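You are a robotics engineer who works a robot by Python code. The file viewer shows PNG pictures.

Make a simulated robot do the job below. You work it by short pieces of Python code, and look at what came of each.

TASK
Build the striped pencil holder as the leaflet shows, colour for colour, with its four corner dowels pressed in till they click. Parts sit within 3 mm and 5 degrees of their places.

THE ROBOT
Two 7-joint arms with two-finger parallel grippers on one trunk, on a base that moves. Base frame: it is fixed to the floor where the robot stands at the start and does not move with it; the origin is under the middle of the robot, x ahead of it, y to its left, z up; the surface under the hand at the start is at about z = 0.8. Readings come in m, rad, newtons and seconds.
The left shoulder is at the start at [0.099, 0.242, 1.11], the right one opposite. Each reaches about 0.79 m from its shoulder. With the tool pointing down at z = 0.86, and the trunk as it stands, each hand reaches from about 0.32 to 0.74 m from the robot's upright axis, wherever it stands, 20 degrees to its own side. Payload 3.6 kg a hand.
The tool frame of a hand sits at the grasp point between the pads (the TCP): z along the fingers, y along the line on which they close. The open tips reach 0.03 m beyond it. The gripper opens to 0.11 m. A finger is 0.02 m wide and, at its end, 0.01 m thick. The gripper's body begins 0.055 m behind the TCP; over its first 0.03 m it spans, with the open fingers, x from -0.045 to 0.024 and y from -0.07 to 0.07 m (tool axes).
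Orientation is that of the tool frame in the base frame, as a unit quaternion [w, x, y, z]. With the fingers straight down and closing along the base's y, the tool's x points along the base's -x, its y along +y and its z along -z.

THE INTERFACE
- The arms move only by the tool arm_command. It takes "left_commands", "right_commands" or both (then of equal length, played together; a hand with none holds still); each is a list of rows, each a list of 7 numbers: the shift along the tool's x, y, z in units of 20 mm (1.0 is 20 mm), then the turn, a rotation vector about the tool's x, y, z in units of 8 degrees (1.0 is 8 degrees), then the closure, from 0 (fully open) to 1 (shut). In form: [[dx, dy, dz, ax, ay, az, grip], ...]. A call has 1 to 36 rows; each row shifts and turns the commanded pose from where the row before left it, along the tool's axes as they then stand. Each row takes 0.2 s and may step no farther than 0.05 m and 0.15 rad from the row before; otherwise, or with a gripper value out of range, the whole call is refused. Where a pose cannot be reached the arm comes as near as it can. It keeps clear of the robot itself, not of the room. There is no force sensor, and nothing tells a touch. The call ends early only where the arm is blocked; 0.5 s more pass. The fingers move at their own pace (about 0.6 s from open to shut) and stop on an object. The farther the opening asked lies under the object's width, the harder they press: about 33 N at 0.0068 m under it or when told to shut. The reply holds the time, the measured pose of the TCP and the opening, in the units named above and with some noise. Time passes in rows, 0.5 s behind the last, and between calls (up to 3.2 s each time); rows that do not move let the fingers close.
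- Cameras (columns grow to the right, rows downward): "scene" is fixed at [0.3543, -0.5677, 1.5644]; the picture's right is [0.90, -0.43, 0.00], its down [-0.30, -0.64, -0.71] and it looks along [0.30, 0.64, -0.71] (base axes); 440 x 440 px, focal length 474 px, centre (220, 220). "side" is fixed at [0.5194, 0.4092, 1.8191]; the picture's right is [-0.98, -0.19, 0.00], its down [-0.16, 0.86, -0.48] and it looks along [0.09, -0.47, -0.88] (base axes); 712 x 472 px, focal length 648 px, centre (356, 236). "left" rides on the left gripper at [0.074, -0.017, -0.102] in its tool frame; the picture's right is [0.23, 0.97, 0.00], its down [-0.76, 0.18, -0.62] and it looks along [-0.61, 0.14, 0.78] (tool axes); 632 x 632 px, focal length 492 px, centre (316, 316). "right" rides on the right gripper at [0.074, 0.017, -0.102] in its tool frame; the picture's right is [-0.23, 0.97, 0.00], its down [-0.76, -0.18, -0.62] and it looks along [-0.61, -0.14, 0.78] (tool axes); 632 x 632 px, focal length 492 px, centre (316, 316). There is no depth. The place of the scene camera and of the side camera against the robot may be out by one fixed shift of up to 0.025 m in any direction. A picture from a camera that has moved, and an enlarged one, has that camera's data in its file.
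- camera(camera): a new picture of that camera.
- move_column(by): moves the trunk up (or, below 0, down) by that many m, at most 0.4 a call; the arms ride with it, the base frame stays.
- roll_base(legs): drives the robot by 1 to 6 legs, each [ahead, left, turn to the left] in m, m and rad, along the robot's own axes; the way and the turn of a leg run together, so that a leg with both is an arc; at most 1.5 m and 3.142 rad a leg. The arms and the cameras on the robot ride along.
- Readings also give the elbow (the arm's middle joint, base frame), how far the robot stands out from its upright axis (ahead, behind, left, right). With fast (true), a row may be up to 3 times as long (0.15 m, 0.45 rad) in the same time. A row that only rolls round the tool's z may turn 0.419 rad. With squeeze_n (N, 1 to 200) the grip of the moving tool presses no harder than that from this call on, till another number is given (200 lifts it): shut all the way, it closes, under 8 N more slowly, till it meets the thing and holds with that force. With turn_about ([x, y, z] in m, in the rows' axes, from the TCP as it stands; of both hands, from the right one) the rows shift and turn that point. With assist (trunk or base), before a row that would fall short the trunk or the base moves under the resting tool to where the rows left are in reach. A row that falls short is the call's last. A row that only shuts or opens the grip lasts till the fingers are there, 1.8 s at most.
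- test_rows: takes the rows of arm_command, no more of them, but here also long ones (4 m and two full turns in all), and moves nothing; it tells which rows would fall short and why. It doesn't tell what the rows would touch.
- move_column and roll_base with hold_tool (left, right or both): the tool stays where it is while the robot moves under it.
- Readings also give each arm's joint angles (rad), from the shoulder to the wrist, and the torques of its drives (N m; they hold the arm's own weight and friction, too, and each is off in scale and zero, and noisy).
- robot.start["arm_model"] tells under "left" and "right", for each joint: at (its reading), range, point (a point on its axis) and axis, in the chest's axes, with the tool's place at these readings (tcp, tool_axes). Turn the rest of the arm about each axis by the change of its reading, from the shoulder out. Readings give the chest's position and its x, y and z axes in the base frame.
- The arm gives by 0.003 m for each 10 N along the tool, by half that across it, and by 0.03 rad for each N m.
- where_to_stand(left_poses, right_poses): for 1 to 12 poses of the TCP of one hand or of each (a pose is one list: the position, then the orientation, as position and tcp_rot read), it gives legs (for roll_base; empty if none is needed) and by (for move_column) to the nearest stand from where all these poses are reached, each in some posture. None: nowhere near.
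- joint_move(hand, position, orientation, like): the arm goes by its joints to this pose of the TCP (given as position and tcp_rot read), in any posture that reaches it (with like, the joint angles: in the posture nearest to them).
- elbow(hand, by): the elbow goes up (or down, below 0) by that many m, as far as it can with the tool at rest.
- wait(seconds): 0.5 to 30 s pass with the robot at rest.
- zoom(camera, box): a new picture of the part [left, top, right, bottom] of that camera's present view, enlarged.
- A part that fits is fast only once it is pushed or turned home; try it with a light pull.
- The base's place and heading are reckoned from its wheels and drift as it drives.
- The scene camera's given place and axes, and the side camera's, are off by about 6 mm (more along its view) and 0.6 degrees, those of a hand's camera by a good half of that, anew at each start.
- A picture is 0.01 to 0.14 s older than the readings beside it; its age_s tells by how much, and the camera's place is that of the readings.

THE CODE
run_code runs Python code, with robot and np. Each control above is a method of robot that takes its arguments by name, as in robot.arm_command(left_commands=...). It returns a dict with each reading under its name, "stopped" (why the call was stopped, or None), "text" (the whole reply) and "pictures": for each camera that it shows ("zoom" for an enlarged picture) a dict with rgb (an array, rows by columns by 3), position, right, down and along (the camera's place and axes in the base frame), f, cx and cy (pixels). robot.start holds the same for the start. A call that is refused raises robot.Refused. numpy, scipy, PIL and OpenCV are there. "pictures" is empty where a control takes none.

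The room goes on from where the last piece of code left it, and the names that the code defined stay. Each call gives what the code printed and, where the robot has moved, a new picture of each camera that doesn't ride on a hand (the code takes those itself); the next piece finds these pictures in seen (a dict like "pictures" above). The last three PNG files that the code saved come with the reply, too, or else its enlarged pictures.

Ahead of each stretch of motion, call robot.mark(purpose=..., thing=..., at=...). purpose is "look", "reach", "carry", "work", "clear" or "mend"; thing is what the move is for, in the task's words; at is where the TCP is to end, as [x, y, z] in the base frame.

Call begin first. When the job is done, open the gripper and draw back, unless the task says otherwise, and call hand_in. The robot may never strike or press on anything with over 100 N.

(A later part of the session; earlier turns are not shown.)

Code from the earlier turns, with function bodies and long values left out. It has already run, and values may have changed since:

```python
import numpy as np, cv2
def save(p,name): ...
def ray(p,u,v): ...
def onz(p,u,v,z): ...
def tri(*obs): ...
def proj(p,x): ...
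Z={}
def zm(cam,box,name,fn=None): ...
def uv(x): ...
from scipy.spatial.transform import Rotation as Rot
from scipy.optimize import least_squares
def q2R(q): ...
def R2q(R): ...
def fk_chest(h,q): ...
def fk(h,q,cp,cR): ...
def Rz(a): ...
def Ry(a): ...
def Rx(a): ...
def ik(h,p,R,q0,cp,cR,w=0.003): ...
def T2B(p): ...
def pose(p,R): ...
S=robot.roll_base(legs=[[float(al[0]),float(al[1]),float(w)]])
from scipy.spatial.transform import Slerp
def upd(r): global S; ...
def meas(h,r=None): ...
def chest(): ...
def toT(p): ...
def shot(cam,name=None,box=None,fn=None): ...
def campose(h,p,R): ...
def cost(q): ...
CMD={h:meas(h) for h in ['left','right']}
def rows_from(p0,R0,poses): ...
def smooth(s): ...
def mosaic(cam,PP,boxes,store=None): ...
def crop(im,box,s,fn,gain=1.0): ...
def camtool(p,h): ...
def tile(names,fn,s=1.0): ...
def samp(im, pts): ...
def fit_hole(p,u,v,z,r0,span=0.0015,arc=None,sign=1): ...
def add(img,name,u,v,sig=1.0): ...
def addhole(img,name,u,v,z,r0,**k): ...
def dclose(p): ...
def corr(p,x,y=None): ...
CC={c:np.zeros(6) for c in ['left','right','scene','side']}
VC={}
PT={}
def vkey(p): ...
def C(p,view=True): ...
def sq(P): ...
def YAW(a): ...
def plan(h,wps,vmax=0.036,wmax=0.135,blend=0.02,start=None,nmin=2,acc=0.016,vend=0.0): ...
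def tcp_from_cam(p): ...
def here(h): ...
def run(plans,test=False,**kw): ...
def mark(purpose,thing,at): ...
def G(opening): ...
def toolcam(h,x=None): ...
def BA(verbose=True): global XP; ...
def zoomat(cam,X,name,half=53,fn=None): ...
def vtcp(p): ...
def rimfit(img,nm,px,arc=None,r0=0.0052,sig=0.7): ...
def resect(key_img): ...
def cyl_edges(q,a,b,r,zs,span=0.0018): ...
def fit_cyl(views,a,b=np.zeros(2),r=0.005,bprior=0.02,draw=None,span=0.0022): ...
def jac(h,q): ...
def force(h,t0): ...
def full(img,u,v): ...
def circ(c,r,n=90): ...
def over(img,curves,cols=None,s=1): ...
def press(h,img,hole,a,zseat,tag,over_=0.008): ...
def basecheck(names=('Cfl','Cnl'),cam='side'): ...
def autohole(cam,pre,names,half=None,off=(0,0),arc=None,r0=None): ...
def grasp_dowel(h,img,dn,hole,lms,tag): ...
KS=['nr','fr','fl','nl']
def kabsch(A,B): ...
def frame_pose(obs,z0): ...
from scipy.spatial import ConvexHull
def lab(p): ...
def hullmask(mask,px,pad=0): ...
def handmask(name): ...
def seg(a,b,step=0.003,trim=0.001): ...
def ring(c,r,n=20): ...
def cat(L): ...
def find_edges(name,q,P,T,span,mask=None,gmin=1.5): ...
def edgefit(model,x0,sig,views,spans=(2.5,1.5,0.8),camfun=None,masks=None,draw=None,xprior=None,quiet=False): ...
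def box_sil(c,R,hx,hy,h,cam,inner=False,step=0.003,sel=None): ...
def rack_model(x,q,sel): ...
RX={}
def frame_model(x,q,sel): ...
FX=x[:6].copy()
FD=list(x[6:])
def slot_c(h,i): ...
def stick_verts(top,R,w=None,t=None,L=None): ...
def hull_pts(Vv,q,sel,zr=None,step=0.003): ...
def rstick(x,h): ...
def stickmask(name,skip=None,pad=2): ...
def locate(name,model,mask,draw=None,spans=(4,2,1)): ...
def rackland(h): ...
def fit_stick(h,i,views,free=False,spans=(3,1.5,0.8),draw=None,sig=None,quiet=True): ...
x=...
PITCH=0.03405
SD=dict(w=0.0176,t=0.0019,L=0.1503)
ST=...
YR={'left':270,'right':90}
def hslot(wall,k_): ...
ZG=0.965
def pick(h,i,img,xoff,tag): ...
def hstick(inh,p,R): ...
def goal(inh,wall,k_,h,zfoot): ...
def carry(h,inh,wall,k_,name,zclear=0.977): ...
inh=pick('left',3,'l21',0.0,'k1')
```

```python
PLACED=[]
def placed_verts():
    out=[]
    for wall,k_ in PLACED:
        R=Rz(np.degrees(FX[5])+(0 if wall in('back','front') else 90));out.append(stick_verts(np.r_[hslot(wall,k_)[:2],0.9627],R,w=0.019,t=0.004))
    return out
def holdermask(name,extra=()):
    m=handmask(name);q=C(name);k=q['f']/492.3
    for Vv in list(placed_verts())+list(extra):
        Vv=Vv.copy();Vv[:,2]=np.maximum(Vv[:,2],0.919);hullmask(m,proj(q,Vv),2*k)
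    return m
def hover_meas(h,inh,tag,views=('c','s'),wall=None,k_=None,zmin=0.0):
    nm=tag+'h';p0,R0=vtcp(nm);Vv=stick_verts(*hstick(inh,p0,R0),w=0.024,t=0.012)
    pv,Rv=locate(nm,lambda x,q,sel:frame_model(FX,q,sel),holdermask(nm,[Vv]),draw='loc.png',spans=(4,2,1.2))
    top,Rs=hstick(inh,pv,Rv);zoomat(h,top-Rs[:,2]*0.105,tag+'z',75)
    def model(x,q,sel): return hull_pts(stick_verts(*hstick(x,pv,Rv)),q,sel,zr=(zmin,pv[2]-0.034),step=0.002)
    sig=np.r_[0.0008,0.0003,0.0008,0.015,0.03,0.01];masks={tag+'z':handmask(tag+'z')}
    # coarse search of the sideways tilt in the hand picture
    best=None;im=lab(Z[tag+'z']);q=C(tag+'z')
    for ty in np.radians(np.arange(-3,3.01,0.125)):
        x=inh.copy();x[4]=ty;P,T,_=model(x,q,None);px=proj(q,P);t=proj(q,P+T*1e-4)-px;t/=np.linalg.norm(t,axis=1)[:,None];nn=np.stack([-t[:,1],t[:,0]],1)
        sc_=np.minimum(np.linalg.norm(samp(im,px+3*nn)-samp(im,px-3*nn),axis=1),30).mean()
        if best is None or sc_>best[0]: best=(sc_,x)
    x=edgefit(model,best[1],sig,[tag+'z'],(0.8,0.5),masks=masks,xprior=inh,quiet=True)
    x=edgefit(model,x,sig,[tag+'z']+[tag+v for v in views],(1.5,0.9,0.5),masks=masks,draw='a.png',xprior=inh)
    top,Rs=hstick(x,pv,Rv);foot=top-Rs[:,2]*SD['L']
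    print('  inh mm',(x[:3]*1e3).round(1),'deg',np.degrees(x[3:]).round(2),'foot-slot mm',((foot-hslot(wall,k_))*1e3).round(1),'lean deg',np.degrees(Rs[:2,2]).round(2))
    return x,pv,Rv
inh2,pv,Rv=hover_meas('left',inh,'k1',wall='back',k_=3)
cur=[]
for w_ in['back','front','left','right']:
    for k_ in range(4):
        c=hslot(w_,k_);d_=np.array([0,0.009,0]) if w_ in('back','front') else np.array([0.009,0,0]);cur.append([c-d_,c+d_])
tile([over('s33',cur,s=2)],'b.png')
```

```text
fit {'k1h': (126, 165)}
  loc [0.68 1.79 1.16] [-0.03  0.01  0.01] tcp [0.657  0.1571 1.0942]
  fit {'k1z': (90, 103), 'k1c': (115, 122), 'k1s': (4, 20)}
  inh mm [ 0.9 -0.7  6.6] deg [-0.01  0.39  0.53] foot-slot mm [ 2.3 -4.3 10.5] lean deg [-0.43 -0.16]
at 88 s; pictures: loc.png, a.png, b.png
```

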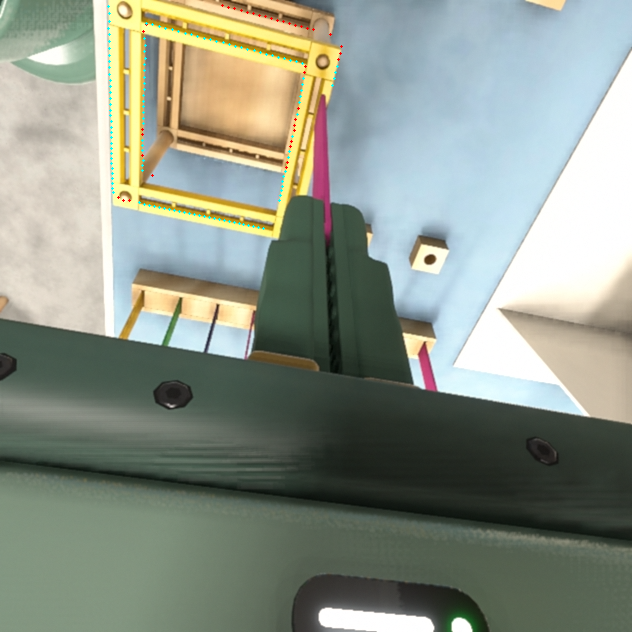

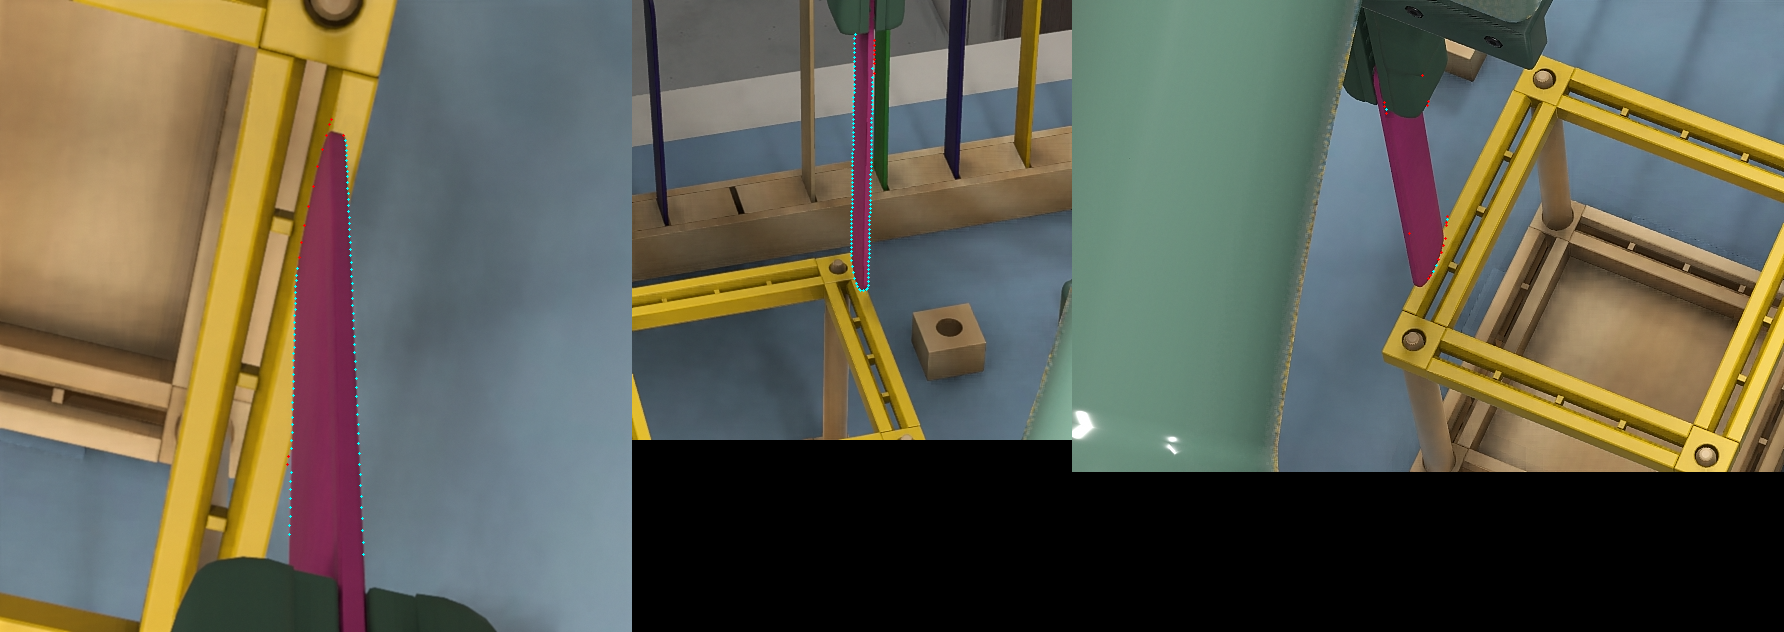

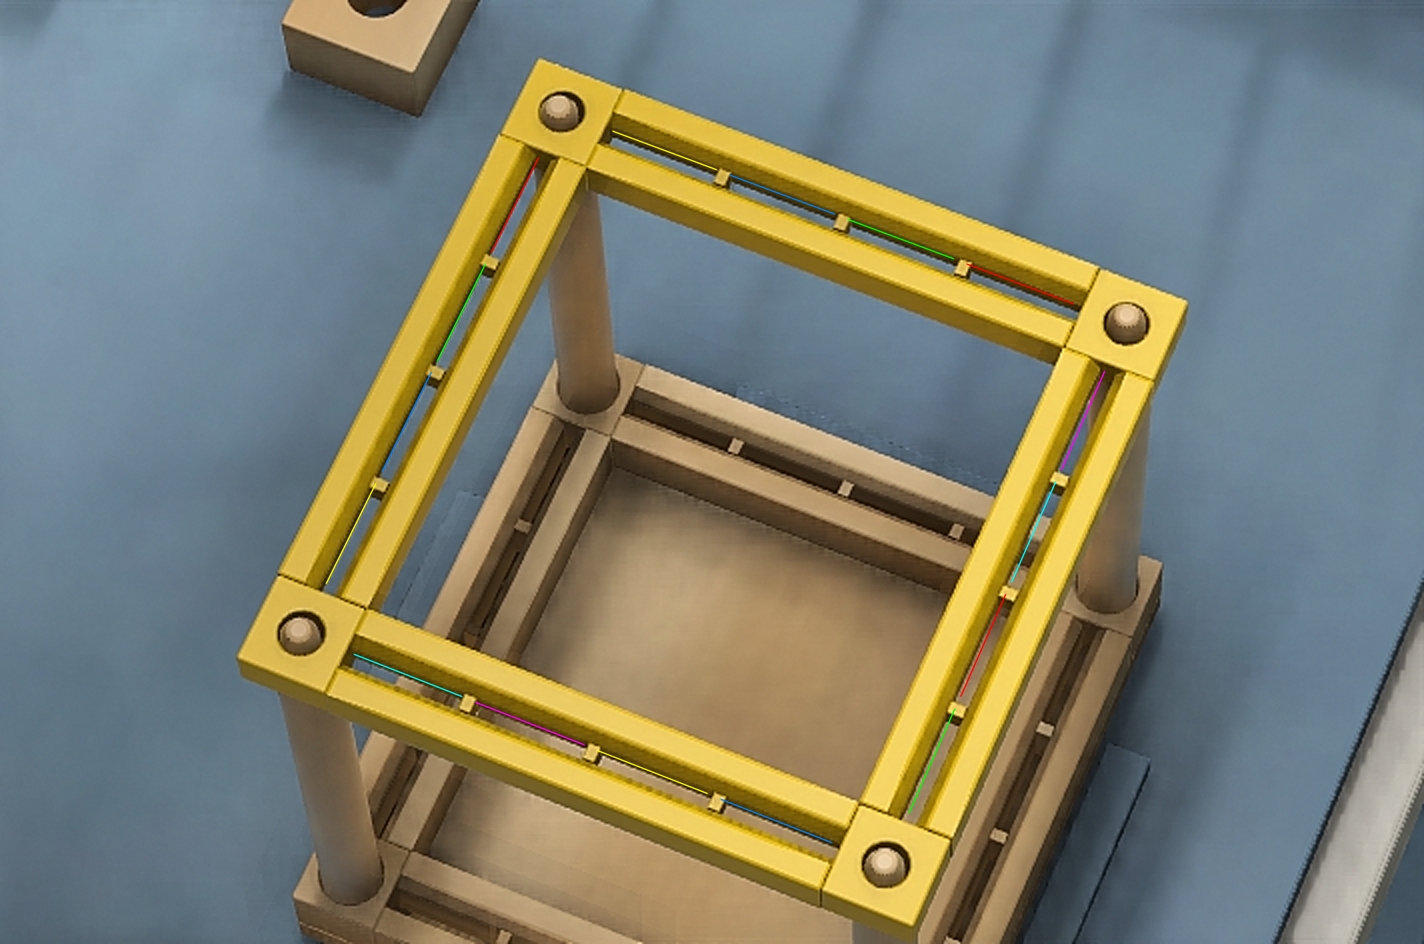

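```python
def sil(name,Vv):
    idx=ConvexHull(proj(C(name),Vv)).vertices;return Vv[np.r_[idx,idx[0]]]
Vv=stick_verts(*hstick(inh2,pv,Rv))
fing=lambda p,R,o:[p+np.array([[sx*0.0097,sg*(o/2+t),0.03] for sx,t in[(1,0),(1,0.01),(-1,0.01),(-1,0),(1,0)]])@R.T for sg in(1,-1)]
fr_=[FX[:3]+np.array([[-1,-1,0],[1,-1,0],[1,1,0],[-1,1,0],[-1,-1,0]])*r_@Rz(np.degrees(FX[5])).T for r_ in FD[:2]]
shot('left','k1w',[95,0,355,260])
tile([over('k1s',[sil('k1s',Vv)]+fing(pv,Rv,0.001)+fr_,s=2)[:800,400:1100],over('k1c',[sil('k1c',Vv)]+fing(pv,Rv,0.001)+fr_,s=2)[:800,250:650],over('k1w',fr_)],'a.png')
print(vkey(Z['k1w'])==vkey(Z['k1h']),Z['k1h']['age_s'],Z['k1s']['age_s'],Z['k1c']['age_s'],Z['k1z']['age_s'])
shot('left','k1h2');shot('side','k1s2',[250,230,370,310])
print(np.abs(Z['k1h2']['rgb'].astype(float)-Z['k1h']['rgb']).mean())
```

```text
True 0.117 0.107 0.111 0.117
1.405347867596005
at 88 s; pictures: a.png
```

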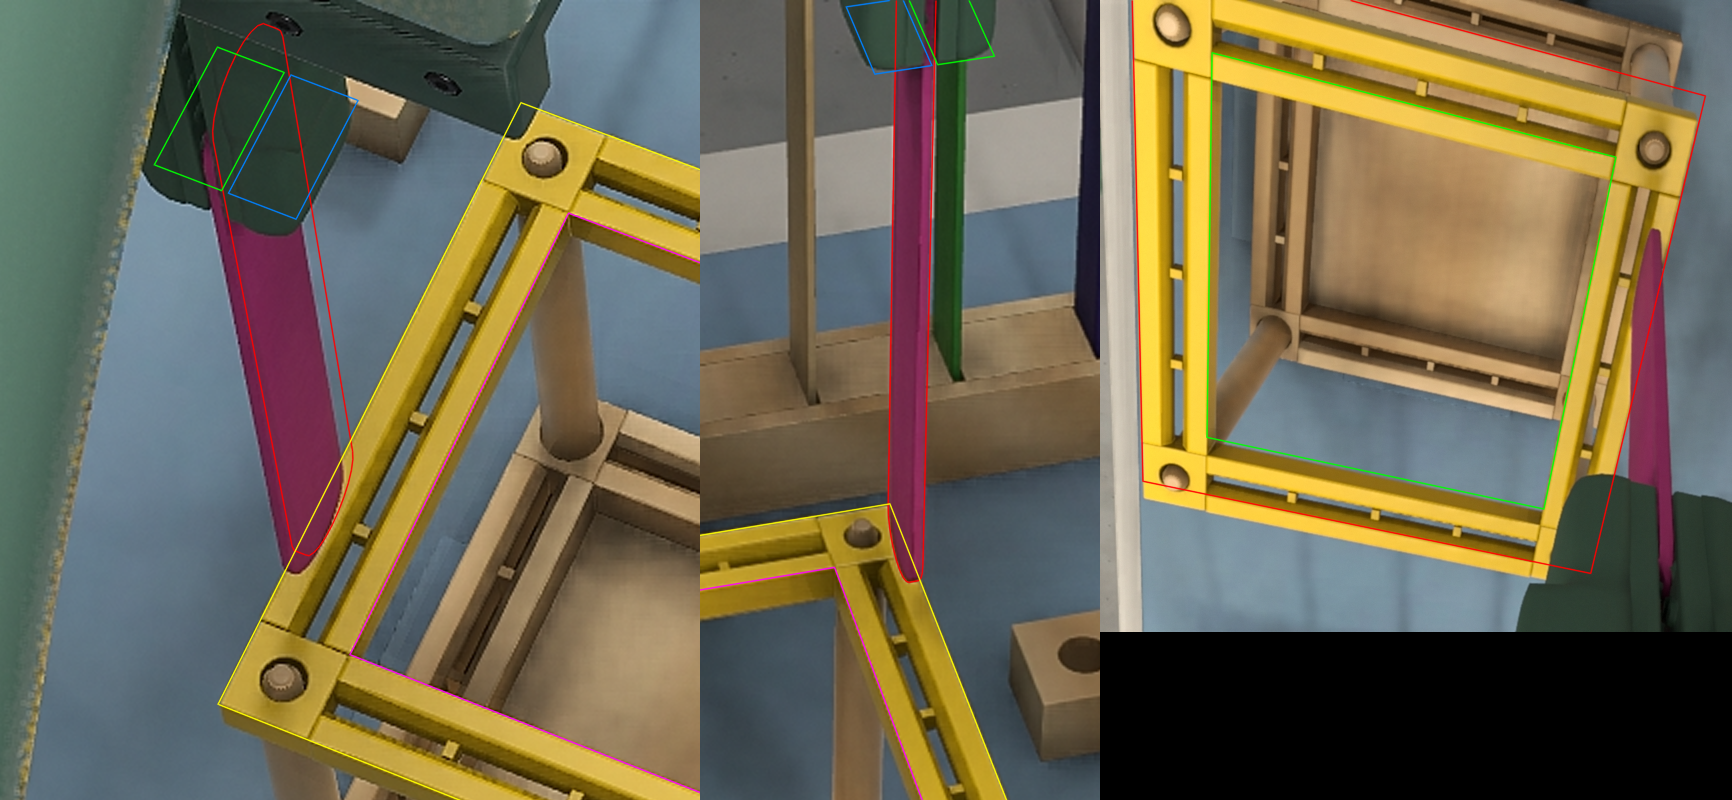

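```python
LAST={}
def edgefit(model,x0,sig,views,spans=(2.5,1.5,0.8),camfun=None,masks=None,draw=None,xprior=None,quiet=False):
    x=np.array(x0,float);xp=x.copy() if xprior is None else xprior;camfun=camfun or (lambda nm,x:C(nm))
    for sp in spans:
        M=[]
        for nm in views:
            q=camfun(nm,x);P,T,sel=model(x,q,None);ppm=q['f']/np.median((P-q['position'])@q['along'])*1e-3
            ok,e,nn=find_edges(nm,q,P,T,max(1.5,sp*ppm),None if masks is None else masks.get(nm))
            M.append((nm,sel,ok,e[ok],nn[ok],max(0.25,0.08*ppm),ppm,len(P)))
        def f(x,parts=False):
            R=[]
            for nm,sel,ok,e,nn,s_,ppm,_ in M:
                q=camfun(nm,x);R.append(((proj(q,model(x,q,sel)[0][ok])-e)*nn).sum(1)/s_)
            if parts: return R
            r=np.concatenate(R);r=np.sign(r)*np.sqrt(np.log1p(r**2))*0.6
            return np.r_[r,(x-xp)/sig]
        x=least_squares(f,x,x_scale=1e-3,max_nfev=25).x
    R=f(x,True);LAST['inl']={m[0]:(int((np.abs(r)<2).sum()),len(r),m[7]) for m,r in zip(M,R)}
    if not quiet: print('  fit',LAST['inl'])
    if draw:
        ims=[]
        for m,r in zip(M,R):
            im=np.array(Z[m[0]]['rgb']).copy()
            for e,rr in zip(m[3],r): cv2.circle(im,(int(e[0]),int(e[1])),1,(0,255,255) if abs(rr)<2 else (255,0,0),-1)
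            ims.append(im)
        LAST['ims']=ims
        if draw is not True: tile(ims,draw)
    return x
from scipy.ndimage import maximum_filter
def locate(name,model,mask,draw=None,spans=None,chan=None):
    p=Z[name];k=vkey(p);h=p['cam'];sig=np.r_[[0.002]*3,[0.0012]*3];im=lab(p);H_,W_=im.shape[:2]
    q=corr(p,CC[h]);P,T,_=model(None,q,None);A=np.array([q['right'],q['down'],q['along']]).T
    px=proj(q,P);t=proj(q,P+T*1e-4)-px;t/=np.linalg.norm(t,axis=1)[:,None];nn=np.stack([-t[:,1],t[:,0]],1)
    ii=np.clip(px.astype(int),0,[W_-1,H_-1]);ok=(px>4).all(1)&(px<W_-4).all(1)&(mask[ii[:,1],ii[:,0]]==0);P,nn=P[ok],nn[ok]
    g=np.arange(-7,7.1,0.7)*1e-3;D=np.stack(np.meshgrid(g,g,[0],indexing='ij'),-1).reshape(-1,3)
    px=proj(q,P[None]-D[:,None]);df=samp(im,px+1.5*nn)-samp(im,px-1.5*nn)
    sc_=np.minimum(np.linalg.norm(df,axis=2) if chan is None else np.abs(df[...,chan]),35).mean(1).reshape(len(g),len(g))
    pk=np.argwhere(sc_==maximum_filter(sc_,3));pk=sorted(pk.tolist(),key=lambda a:-sc_[a[0],a[1]])[:3];best=None
    for a_ in pk:
        x=edgefit(model,np.r_[A.T@[g[a_[0]],g[a_[1]],0],0,0,0],sig,[name],(1.6,1.0,0.8),camfun=lambda nm,x:corr(Z[nm],CC[h],x),masks={name:mask},xprior=np.zeros(6),quiet=True,draw=True)
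        n_=LAST['inl'][name]
        if best is None or n_[0]>best[0][0]: best=(n_,x,LAST['ims'][0])
    VC[k]=x=best[1];LAST['loc']=best[2];pv,Rv=vtcp(name)
    print('  loc',best[0][:2],'of',int(ok.sum()),((pv-tcp_from_cam(p)[0])*1e3).round(1),np.degrees(x[3:]).round(2),'tcp',pv,'vs cmd',((pv-CMD[h][0])*1e3).round(1));return pv,Rv
def hover_meas(h,inh,tag,views=('c','s'),wall=None,k_=None,zmin=0.0):
    nm=tag+'h';p0,R0=CMD[h];Vv=stick_verts(*hstick(inh,p0,R0),w=0.024,t=0.012)
    pv,Rv=locate(nm,lambda x,q,sel:frame_model(FX,q,sel),holdermask(nm,[Vv]),chan=2)
    top,Rs=hstick(inh,pv,Rv);zoomat(h,top-Rs[:,2]*0.105,tag+'z',75)
    def model(x,q,sel): return hull_pts(stick_verts(*hstick(x,pv,Rv)),q,sel,zr=(zmin,pv[2]-0.034),step=0.002)
    sig=np.r_[0.0008,0.0003,0.0008,0.015,0.03,0.01];masks={tag+'z':handmask(tag+'z')}
    best=None;im=lab(Z[tag+'z']);q=C(tag+'z')
    for ty in np.radians(np.arange(-3,3.01,0.125)):
        x=inh.copy();x[4]=ty;P,T,_=model(x,q,None);px=proj(q,P);t=proj(q,P+T*1e-4)-px;t/=np.linalg.norm(t,axis=1)[:,None];nn=np.stack([-t[:,1],t[:,0]],1)
        sc_=np.minimum(np.linalg.norm(samp(im,px+3*nn)-samp(im,px-3*nn),axis=1),30).mean()
        if best is None or sc_>best[0]: best=(sc_,x)
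    x=edgefit(model,best[1],sig,[tag+'z'],(0.8,0.5),masks=masks,xprior=inh,quiet=True)
    x=edgefit(model,x,sig,[tag+'z']+[tag+v for v in views],(1.5,0.9,0.5),masks=masks,draw=True,xprior=inh)
    tile([LAST['loc'][:400]]+LAST['ims'],'a.png',0.8)
    top,Rs=hstick(x,pv,Rv);foot=top-Rs[:,2]*SD['L']
    print('  inh mm',(x[:3]*1e3).round(1),'deg',np.degrees(x[3:]).round(2),'foot-slot mm',((foot-hslot(wall,k_))*1e3).round(1),'lean deg',np.degrees(Rs[:2,2]).round(2))
    return x,pv,Rv
inh2,pv,Rv=hover_meas('left',inh,'k1',wall='back',k_=3)
```

```text
loc (185, 195) of 182 [ 1.   2.4 -0.5] [0.02 0.   0.02] tcp [0.6568 0.1614 1.0935] vs cmd [ 1.7 -1.7 -2.1]
  fit {'k1z': (0, 105, 129), 'k1c': (123, 123, 129), 'k1s': (111, 114, 129)}
  inh mm [-1.1  0.   8.2] deg [-0.04  0.44  0.21] foot-slot mm [ 3.  -1.9  8.1] lean deg [-0.47 -0.18]
at 88 s; pictures: a.png
```

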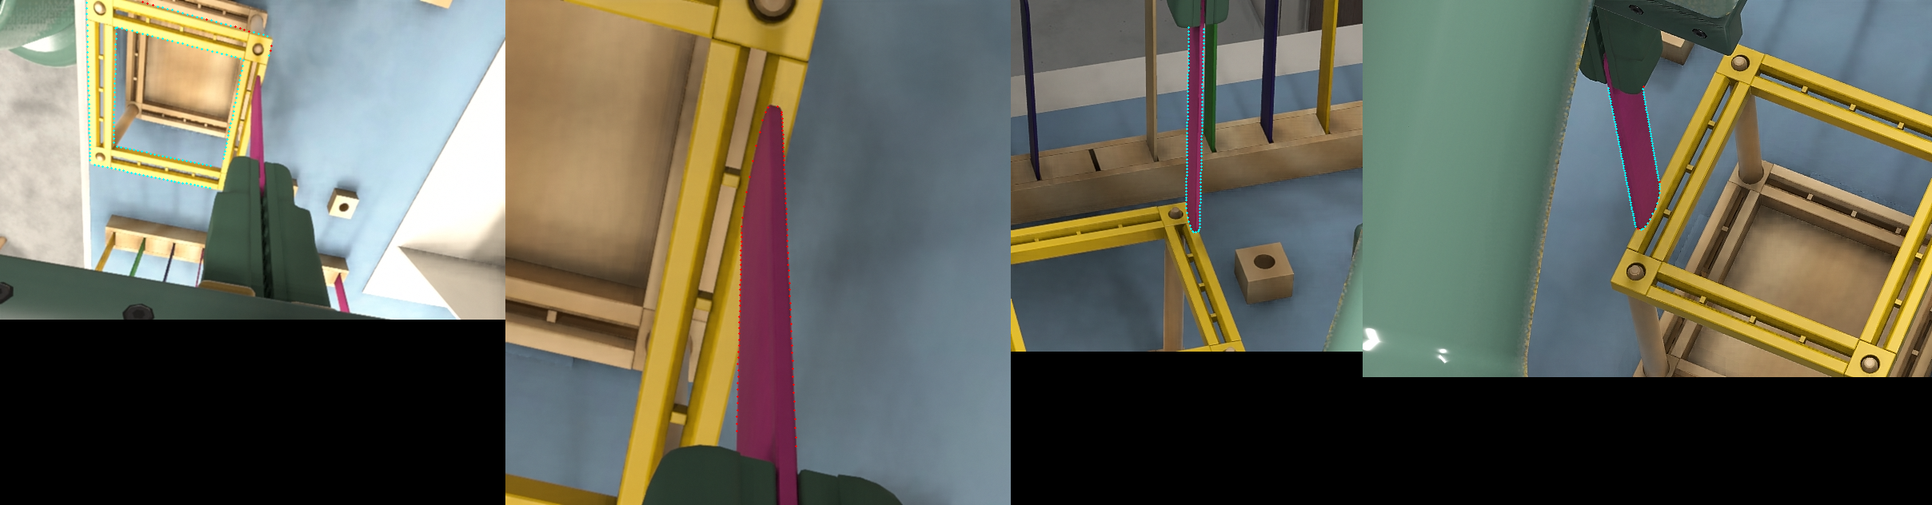

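```python
def feed(h,inh,pv,Rv,wall,k_,zfoot,gain=1.0):
    pc,Rc=CMD[h];CMD[h]=(pv,Rv)
    p1,R1=goal(inh,wall,k_,h,0.9268+0.004);p2,_=goal(inh,wall,k_,h,zfoot)
    p1[2]=min(p1[2],pv[2]-0.0005);adj=(1-gain)*(pc-pv)*-1;adj[2]=0
    ps=[(p1+adj,R1,1),(p1+adj-[0,0,0.003],R1,1)]+plan(h,[(p1+adj-[0,0,0.016],None,1,0.007),(p2+adj+[0,0,0.022],None,1,0.02),(p2+adj,None,1,0.008)],start=(p1+adj-[0,0,0.003],R1),blend=0.001)
    run({h:ps})
feed('left',inh2,pv,Rv,'back',3,0.834)
shot('left','k1m',fn='a.png')
zoomat('scene',hslot('back',3)-[0.02,0.02,0.045],'k1c2',42);zoomat('side',hslot('back',3)-[0.02,0.02,0.045],'k1s2',48);tile(['k1s2','k1c2'],'b.png',1.5)
```

```text
left t 90.1 n 11 at [0.6527 0.1636 0.9937] err mm [-2.38 -0.22  1.19] deg [0.42 0.12 0.22] open 0.0007 q [1.78, 0.241, -1.325, 1.669, -2.391, 2.299, 2.161]
at 90 s; pictures: scene, side, a.png, b.png
```

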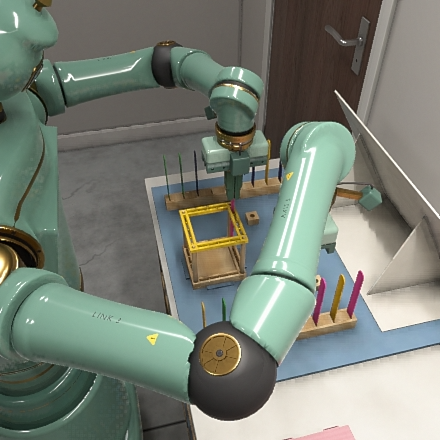

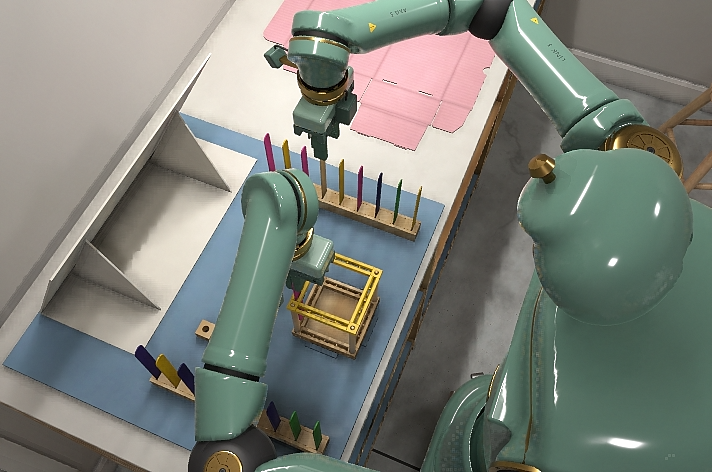

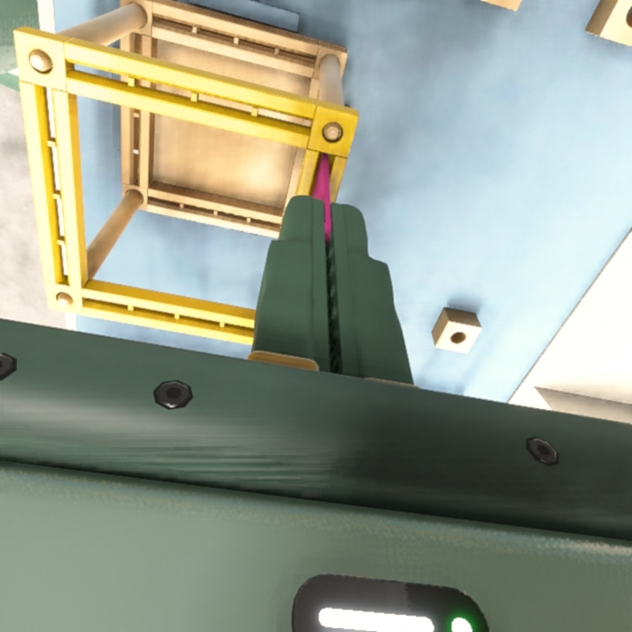

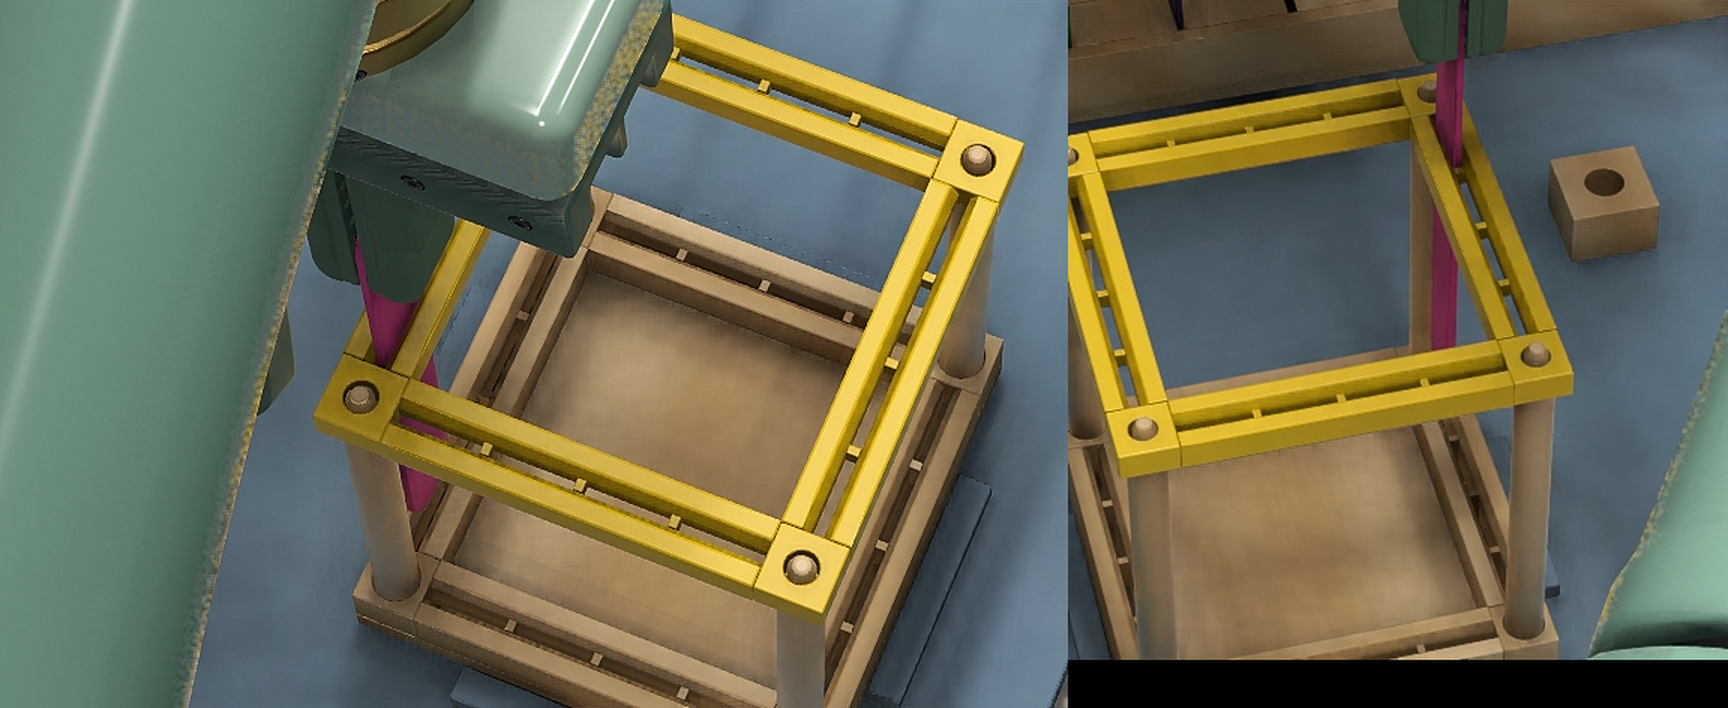

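```python
def holder_now(views,quiet=False):
    masks={v:holdermask(v) for v in views}
    x=edgefit(frame_model,FX,np.r_[[0.002]*3,[0.01]*3],views,spans=(1.6,1.0,0.6),masks=masks,quiet=quiet);print('  frame moved mm',((x-FX)[:3]*1e3).round(2),np.degrees((x-FX)[3:]).round(2));return x
def wstick_fit(top,Rs,views,zr,draw=None,span=2.0):
    def mk(x): 
        R=Rot.from_rotvec(x[3:]).as_matrix()@Rs;return top+x[:3],R
    x=edgefit(lambda x,q,sel:hull_pts(stick_verts(*mk(x)),q,sel,zr=zr,step=0.002),np.zeros(6),np.r_[0.002,0.002,0.002,0.02,0.02,0.02],views,(span,1.0,0.6),draw=draw)
    return mk(x)
holder_now(['k1s2','k1c2'])
p0,R0=CMD['left'];Vv=stick_verts(*hstick(inh2,p0,R0),w=0.024,t=0.008)
pv,Rv=locate('k1m',lambda x,q,sel:frame_model(FX,q,sel),holdermask('k1m',[Vv]),chan=2)
top,Rs=hstick(inh2,pv,Rv);print('by hand pose: foot-slot',(top-Rs[:,2]*SD['L']-hslot('back',3))*1e3,np.degrees(Rs[:2,2]))
top,Rs=wstick_fit(top,Rs,['k1s2','k1c2'],(0,pv[2]-0.034),draw='a.png');print('by fixed cameras: foot-slot',(top-Rs[:,2]*SD['L']-hslot('back',3))*1e3,np.degrees(Rs[:2,2]))
```

```text
fit {'k1s2': (152, 213, 248), 'k1c2': (195, 226, 248)}
  frame moved mm [-0.64  0.03 -0.03] [-0.04  0.05  0.43]
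  loc (158, 186) of 185 [ 2.4 -0.3  1.5] [-0.02 -0.07  0.21] tcp [0.6552 0.1633 0.9952] vs cmd [ 0.1 -0.5  2.7]
by hand pose: foot-slot [ -0.0563   0.642  -90.1149] [ 0.0445 -0.4099]
  fit {'k1s2': (56, 92, 127), 'k1c2': (82, 103, 127)}
by fixed cameras: foot-slot [ -1.713    1.6902 -89.7539] [-0.0032 -0.6226]
at 90 s; pictures: a.png
```

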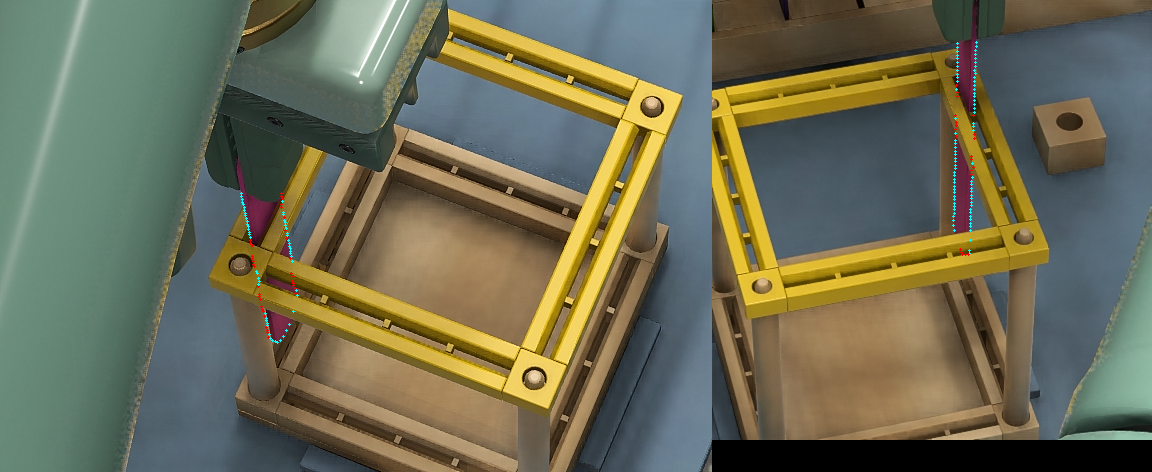

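```python
pc,Rc=CMD['left'];t0=S['left_joint torques']
p1=pc+[0.001,-0.0004,-0.0235]
run({'left':plan('left',[(pc+[0.001,-0.0004,-0.006],None,1,0.008),(p1,None,1,0.007)],blend=0.002)});print(force('left',t0))
shot('left','k1e');zoomat('scene',hslot('back',3)-[0.02,0.02,0.045],'k1c3',42);zoomat('side',hslot('back',3)-[0.02,0.02,0.045],'k1s3',48)
holder_now(['k1s3','k1c3'])
top,Rs=wstick_fit(top+[0.001,-0.0004,-0.0235],Rs,['k1s3','k1c3'],(0.826,0.936),draw='a.png');print('foot-slot',(top-Rs[:,2]*SD['L']-hslot('back',3))*1e3,np.degrees(Rs[:2,2]))
tile(['k1s3','k1c3'],'b.png',1.5)
```

```text
left t 91.1 n 4 at [0.6532 0.1623 0.9715] err mm [-2.98 -1.14  2.45] deg [ 0.36 -0.04  0.33] open 0.0007 q [1.735, 0.246, -1.34, 1.679, -2.414, 2.262, 2.18]
[ 0.8597 -0.3657 -7.5027]
  fit {'k1s3': (179, 203, 248), 'k1c3': (192, 222, 248)}
  frame moved mm [-0.55 -0.47  0.02] [-0.03  0.03 -0.05]
  fit {'k1s3': (35, 75, 110), 'k1c3': (66, 81, 110)}
foot-slot [  -0.7619    0.1001 -113.2598] [0.1215 0.0333]
at 91 s; pictures: scene, side, a.png, b.png
```

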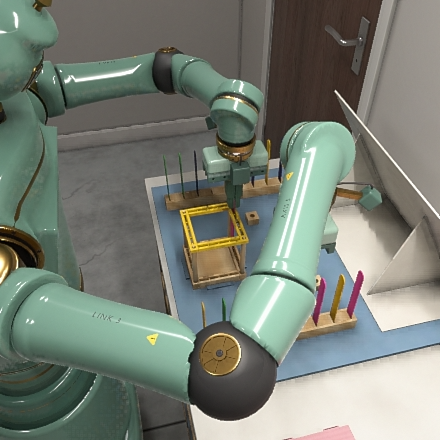

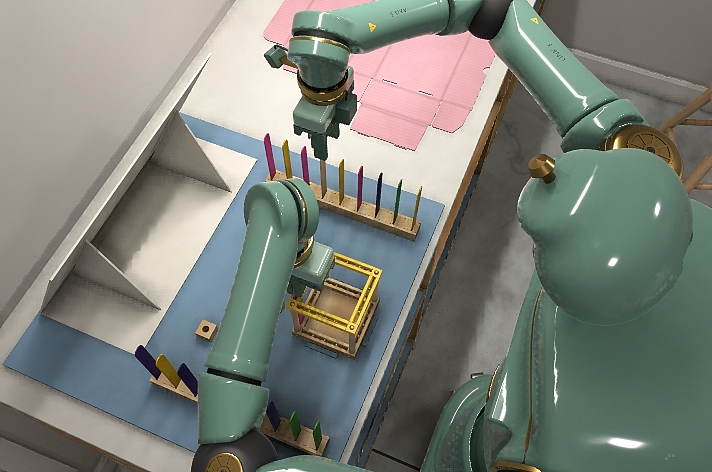

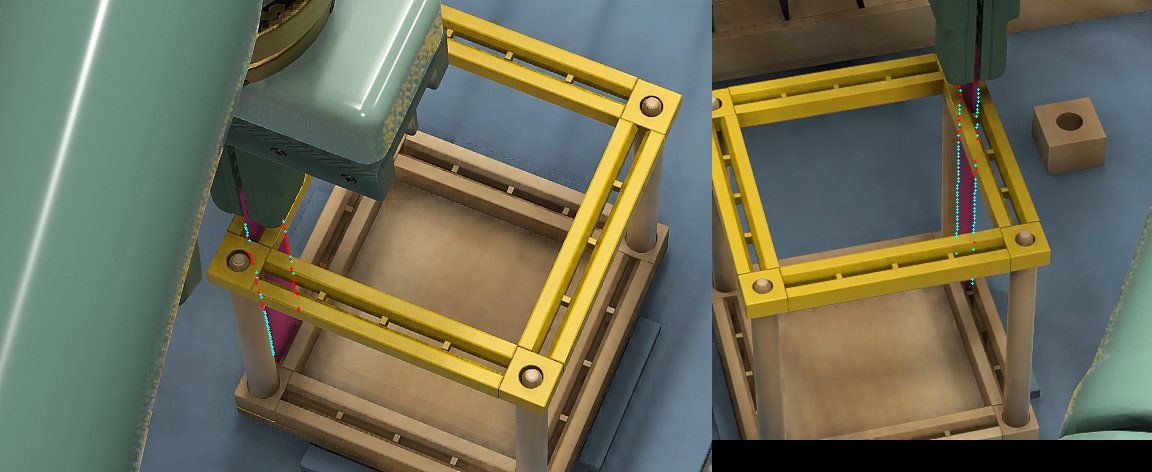

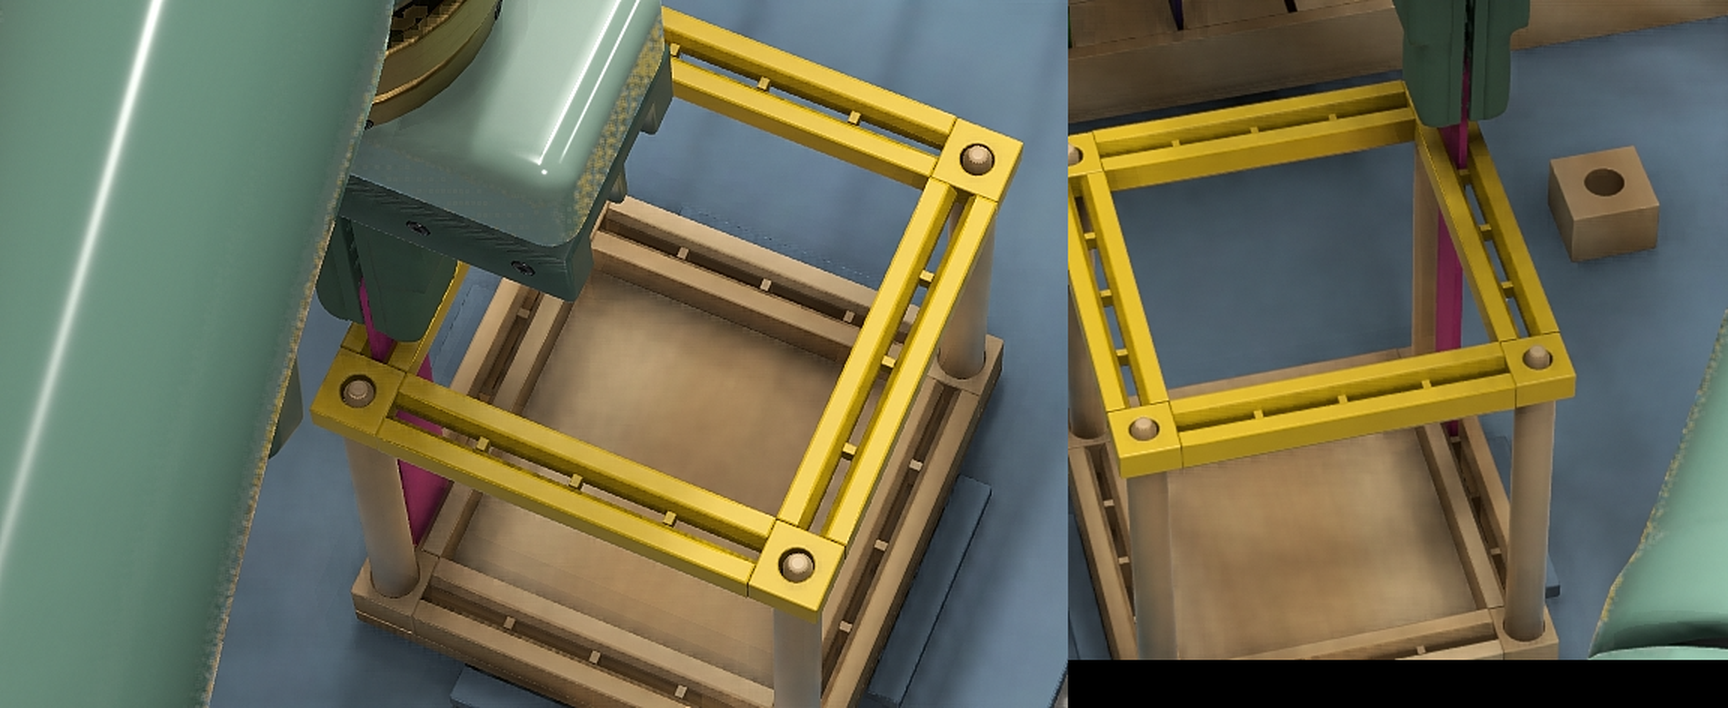

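```python
def release(h,wall,k_,name):
    pc,Rc=CMD[h];mark('clear',name,pc+[0,0,0.045]);run({h:[(pc,Rc,G(0.011))]});PLACED.append((wall,k_))
def pre(h,i,xoff):
    sc_=slot_c(h,i);R=YAW(YR[h]+np.degrees(RX[h][3]));return np.array([sc_[0]-0.0005,sc_[1],1.003])-R[:,0]*xoff,R
def path_rack(h,i,xoff,up=True):
    pc,Rc=CMD[h];tg,R=pre(h,i,xoff);w=[]
    if up: w.append((np.r_[pc[:2],1.022],None,G(0.011),0.022))
    w+= [(tg+[0,0,0.019],R,G(0.02)),(tg,None,G(0.022),0.02)]
    return plan(h,w,blend=0.014)
def to_rack(h,i,xoff,name,tag,up=True):
    mark('reach',name,np.r_[pre(h,i,xoff)[0][:2],ZG]);run({h:path_rack(h,i,xoff,up)});at_rack(h,tag)
def at_rack(h,tag):
    shot(h,tag+'p');locate(tag+'p',rackland(h),stickmask(tag+'p'))
def holder_update(tag,views=('s','c')):
    global FX
    zoomat('scene',FX[:3]-[0,0,0.02],tag+'Hc',50);zoomat('side',FX[:3]-[0,0,0.02],tag+'Hs',52)
    x=holder_now([tag+'H'+v for v in views]);FX=x
def placed_check(tag,views=('s','c'),which=None):
    out=[]
    for wall,k_ in (which or PLACED):
        R=Rz(np.degrees(FX[5])+(0 if wall in('back','front') else 90));top0=np.r_[hslot(wall,k_)[:2],0.9627]
        x=edgefit(lambda x,q,sel:hull_pts(stick_verts(top0+x,R),q,sel,zr=(0.945,2),step=0.001),np.zeros(3),np.r_[0.0007,0.0007,0.004],[tag+'H'+v for v in views],(2.5,1.2,0.7),quiet=True)
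        print('  ',wall,k_,'top off mm',(x*1e3).round(1),[v[:2] for v in LAST['inl'].values()])
release('left','back',3,'pink stick')
to_rack('left',6,0.0025,'navy stick','k2')
holder_update('k2');placed_check('k2')
tile(['k2Hs','k2Hc'],'b.png',1.5);tile([LAST['loc']],'a.png')
```

```text
left t 91.7 n 1 at [0.6532 0.1626 0.9703] err mm [-2.9  -0.81  1.23] deg [0.53 0.01 0.27] open 0.0109 q [1.731, 0.246, -1.34, 1.681, -2.416, 2.26, 2.183]
left t 94.6 n 11 at [0.7506 0.3309 1.0054] err mm [-0.71 -0.54  2.39] deg [0.32 0.25 0.21] open 0.0218 q [1.871, 0.574, -1.414, 1.468, -2.323, 2.231, 1.677]
  loc (82, 91) of 91 [ 0. -0. -0.] [0. 0. 0.] tcp [0.7506 0.3309 1.0054] vs cmd [-0.7 -0.5  2.4]
  fit {'k2Hs': (192, 237, 248), 'k2Hc': (187, 235, 248)}
  frame moved mm [-0.07 -0.49  0.06] [-0.01  0.03 -0.01]
   back 3 top off mm [-0.6  1.   0.1] [(41, 43), (43, 43)]
at 95 s; pictures: scene, side, b.png, a.png
```

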